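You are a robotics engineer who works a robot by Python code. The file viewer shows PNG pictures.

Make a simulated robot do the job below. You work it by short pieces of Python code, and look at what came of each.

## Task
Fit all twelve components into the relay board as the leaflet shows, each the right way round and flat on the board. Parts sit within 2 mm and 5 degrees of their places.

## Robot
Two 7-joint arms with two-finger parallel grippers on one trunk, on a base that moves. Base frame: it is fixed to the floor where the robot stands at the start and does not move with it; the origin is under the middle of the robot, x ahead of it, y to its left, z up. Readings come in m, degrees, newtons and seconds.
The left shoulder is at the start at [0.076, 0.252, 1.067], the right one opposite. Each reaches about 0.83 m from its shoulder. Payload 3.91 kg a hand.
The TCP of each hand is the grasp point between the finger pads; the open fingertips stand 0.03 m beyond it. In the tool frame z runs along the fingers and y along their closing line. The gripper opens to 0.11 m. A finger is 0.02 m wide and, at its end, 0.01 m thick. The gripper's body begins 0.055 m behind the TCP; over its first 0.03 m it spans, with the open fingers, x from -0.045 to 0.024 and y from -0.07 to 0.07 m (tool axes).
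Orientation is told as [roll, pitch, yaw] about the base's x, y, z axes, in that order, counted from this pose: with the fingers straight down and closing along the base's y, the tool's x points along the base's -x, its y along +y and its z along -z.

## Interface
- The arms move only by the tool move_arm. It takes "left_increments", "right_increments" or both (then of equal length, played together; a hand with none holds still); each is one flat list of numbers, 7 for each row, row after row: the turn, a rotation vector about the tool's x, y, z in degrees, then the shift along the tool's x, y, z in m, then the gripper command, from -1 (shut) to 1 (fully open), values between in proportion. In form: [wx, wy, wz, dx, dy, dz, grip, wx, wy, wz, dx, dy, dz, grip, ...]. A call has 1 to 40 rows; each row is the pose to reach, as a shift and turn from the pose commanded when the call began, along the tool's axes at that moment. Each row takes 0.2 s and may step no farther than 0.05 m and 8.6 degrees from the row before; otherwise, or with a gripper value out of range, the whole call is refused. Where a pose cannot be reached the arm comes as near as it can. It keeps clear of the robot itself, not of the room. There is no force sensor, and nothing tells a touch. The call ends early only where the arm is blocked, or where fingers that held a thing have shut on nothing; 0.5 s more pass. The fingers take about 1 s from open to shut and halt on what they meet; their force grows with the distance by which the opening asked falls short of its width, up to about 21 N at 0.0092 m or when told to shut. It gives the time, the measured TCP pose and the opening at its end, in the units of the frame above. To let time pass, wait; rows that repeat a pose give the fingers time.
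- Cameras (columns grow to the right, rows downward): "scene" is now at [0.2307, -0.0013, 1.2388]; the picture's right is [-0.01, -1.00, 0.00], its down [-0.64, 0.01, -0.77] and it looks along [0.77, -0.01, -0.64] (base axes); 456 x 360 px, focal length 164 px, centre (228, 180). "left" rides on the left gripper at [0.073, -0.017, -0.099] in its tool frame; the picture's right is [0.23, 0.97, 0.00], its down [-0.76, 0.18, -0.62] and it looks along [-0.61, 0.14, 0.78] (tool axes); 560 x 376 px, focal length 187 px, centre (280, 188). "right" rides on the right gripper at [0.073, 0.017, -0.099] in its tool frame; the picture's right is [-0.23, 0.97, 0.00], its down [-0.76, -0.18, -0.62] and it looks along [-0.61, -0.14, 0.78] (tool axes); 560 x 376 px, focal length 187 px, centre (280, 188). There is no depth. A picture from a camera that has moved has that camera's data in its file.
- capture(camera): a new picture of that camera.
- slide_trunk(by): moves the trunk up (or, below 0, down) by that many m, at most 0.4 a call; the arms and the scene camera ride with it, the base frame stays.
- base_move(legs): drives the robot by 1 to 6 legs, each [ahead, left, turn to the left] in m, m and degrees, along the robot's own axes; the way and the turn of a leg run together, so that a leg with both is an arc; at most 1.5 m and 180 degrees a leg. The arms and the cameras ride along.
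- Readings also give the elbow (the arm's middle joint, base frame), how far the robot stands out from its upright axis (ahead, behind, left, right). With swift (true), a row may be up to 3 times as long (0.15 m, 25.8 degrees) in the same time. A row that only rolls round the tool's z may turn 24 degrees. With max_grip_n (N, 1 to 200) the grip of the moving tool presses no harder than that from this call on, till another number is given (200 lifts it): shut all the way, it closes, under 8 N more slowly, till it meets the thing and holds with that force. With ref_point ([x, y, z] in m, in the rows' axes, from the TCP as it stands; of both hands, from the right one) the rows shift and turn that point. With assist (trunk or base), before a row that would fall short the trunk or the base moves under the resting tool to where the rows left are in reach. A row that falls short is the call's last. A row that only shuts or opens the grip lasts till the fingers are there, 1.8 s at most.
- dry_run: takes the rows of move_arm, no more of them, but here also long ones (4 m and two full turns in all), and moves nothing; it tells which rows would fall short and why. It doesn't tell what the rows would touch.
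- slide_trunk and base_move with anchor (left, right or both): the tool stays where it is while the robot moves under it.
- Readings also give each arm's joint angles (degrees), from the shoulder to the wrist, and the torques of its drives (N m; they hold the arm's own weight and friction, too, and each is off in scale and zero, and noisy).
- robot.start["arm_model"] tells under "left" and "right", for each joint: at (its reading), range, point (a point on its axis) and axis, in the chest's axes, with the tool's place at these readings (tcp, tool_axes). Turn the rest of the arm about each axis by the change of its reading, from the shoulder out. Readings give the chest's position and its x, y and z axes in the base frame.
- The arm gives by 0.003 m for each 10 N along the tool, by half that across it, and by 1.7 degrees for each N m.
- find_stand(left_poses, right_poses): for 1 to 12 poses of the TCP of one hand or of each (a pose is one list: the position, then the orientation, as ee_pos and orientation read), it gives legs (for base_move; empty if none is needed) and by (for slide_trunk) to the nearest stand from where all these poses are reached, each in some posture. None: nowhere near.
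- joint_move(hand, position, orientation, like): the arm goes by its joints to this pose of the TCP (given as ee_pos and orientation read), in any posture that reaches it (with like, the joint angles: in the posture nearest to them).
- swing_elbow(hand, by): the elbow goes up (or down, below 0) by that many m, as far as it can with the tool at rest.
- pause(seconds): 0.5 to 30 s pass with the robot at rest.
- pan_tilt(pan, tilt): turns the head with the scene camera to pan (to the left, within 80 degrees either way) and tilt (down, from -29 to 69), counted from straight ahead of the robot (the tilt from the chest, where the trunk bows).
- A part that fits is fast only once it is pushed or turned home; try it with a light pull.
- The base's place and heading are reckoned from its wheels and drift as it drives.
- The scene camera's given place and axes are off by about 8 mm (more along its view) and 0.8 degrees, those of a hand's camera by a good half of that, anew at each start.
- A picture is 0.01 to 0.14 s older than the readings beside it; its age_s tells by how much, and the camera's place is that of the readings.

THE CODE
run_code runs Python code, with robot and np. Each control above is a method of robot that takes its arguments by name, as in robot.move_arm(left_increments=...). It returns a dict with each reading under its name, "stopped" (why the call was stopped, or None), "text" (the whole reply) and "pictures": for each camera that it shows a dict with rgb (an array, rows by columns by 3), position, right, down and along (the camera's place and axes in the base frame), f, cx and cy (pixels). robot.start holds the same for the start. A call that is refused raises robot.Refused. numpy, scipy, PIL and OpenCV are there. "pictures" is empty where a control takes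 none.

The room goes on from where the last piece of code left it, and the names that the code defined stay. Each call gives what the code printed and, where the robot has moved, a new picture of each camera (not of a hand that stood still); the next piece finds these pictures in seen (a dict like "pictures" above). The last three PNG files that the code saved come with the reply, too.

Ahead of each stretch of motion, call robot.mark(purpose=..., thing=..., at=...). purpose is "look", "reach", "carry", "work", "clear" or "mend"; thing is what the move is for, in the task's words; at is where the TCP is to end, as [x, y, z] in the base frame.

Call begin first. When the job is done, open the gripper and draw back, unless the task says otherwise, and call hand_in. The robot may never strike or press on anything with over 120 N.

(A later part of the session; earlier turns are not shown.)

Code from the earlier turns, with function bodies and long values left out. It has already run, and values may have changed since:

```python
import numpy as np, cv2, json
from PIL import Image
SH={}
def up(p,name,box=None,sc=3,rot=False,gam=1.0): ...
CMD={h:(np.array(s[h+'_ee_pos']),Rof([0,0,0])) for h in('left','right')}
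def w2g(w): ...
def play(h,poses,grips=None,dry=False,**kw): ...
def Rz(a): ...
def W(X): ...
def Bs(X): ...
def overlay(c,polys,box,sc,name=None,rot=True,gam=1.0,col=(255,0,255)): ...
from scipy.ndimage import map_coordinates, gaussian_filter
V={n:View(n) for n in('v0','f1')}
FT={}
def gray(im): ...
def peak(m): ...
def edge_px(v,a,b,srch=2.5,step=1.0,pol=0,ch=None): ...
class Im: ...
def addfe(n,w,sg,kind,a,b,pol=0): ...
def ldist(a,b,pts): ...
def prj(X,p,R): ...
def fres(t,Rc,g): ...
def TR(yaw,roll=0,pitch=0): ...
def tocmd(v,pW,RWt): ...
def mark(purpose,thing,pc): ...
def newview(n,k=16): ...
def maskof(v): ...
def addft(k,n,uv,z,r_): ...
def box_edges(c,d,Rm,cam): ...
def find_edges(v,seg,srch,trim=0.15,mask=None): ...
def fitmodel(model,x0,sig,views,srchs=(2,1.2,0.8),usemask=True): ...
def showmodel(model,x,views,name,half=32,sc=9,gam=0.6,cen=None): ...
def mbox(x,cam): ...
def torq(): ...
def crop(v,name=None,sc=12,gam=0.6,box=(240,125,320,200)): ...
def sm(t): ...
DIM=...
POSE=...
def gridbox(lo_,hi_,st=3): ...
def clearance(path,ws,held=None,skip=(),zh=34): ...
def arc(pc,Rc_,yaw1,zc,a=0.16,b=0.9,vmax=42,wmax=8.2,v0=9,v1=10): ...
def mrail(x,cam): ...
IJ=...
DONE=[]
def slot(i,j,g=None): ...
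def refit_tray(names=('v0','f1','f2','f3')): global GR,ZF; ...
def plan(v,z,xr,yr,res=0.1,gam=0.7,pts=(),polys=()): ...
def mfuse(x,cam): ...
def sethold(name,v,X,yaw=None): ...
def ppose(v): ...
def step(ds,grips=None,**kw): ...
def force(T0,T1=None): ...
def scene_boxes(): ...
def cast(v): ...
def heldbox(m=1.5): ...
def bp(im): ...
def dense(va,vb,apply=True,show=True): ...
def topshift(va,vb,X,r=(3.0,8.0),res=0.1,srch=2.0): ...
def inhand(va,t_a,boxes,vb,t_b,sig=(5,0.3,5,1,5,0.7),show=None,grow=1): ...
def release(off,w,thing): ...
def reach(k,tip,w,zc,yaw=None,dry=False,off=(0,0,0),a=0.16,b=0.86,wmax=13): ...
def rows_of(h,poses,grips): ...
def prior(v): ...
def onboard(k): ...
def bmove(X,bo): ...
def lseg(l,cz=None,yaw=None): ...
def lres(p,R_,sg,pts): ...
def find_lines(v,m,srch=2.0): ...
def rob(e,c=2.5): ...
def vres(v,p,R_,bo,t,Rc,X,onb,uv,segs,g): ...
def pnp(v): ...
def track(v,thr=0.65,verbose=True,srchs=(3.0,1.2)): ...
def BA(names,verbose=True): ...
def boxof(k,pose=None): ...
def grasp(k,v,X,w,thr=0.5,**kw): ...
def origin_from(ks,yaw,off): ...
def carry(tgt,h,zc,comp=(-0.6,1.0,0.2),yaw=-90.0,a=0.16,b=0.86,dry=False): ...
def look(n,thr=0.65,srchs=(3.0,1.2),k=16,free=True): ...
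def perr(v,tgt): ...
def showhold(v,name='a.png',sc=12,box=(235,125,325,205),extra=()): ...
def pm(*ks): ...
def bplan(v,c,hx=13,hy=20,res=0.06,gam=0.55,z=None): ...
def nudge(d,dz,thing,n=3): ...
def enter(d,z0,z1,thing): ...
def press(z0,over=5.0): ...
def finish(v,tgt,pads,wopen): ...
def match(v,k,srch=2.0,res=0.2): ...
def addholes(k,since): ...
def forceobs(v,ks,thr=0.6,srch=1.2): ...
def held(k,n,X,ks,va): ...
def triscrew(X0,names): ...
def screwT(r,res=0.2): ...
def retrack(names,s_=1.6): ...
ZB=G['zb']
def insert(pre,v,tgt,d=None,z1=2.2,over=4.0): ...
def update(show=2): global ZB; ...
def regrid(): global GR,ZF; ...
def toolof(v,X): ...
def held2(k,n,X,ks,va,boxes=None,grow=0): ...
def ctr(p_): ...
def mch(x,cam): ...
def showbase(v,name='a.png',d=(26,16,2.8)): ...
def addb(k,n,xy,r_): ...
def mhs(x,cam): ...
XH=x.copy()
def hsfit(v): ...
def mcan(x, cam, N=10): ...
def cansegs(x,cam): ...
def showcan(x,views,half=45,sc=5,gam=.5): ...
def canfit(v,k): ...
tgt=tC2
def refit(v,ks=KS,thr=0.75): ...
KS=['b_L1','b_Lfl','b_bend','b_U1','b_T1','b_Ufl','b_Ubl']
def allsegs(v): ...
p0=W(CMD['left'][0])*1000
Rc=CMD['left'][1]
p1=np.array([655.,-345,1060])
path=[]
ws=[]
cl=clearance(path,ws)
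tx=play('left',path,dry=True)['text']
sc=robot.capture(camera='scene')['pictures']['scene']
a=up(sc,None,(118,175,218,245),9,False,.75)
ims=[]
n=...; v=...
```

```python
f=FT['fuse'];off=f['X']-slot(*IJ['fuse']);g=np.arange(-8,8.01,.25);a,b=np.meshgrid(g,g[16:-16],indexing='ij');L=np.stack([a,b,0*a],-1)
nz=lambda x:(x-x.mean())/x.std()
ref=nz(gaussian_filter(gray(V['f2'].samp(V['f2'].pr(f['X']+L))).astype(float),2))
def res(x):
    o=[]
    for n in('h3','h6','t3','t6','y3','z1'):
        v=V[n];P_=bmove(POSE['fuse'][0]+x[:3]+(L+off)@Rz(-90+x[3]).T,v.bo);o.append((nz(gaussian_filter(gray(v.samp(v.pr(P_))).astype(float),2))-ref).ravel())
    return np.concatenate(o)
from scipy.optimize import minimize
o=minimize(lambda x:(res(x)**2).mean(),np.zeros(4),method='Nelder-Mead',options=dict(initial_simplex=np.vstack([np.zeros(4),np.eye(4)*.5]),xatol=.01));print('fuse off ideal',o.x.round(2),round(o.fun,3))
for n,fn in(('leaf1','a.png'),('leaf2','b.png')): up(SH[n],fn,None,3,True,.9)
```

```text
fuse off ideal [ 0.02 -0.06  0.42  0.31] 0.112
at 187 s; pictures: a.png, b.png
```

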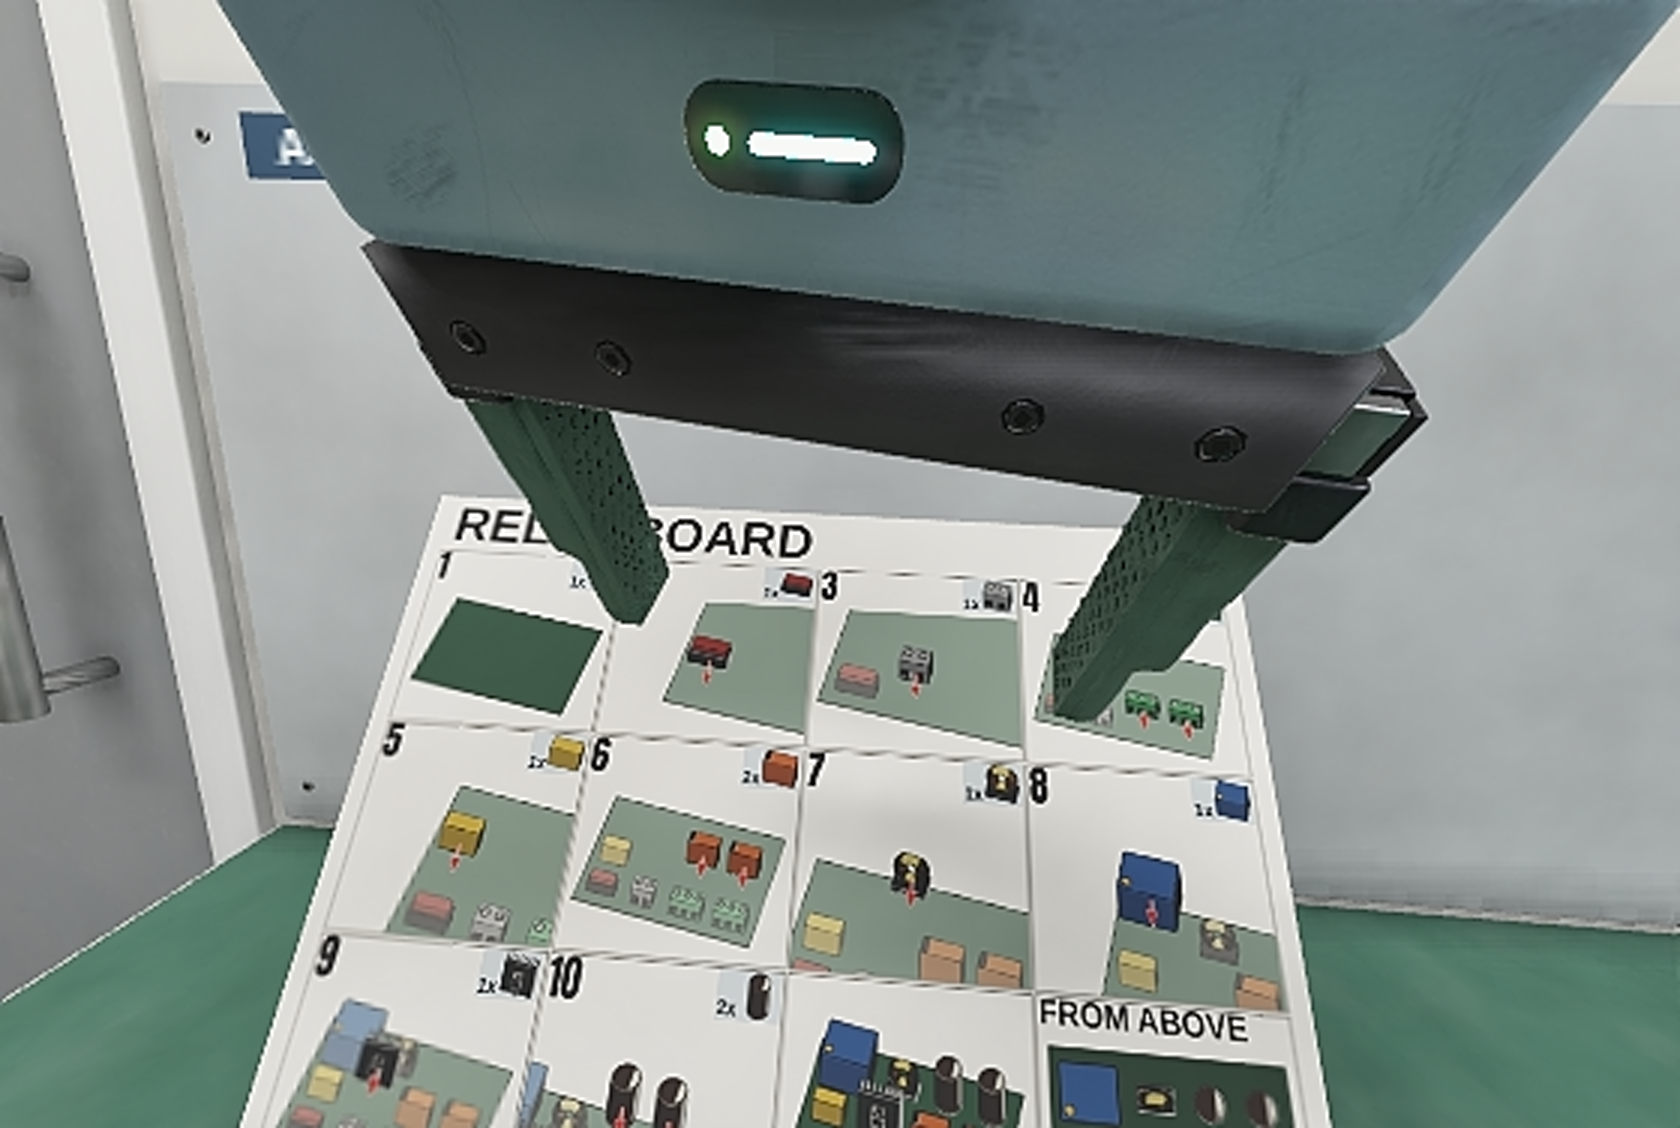

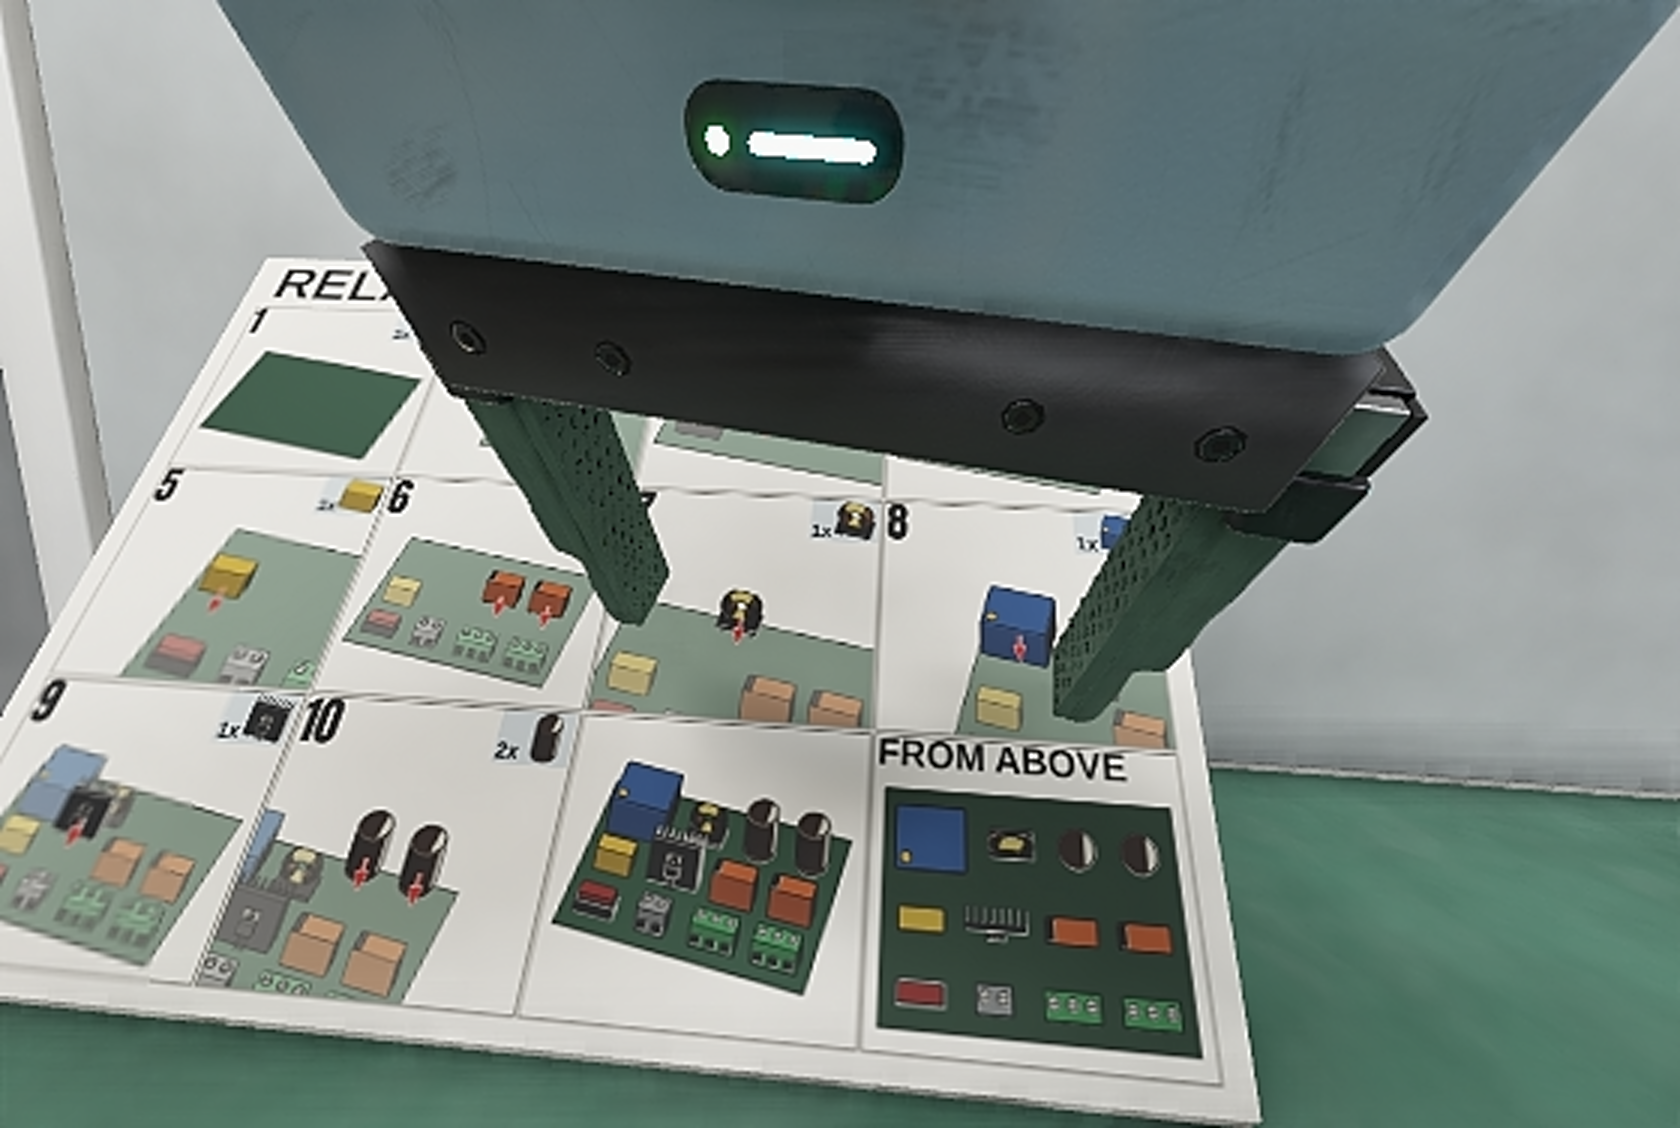

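Request:
hand_in()

```text
Handed in.
```

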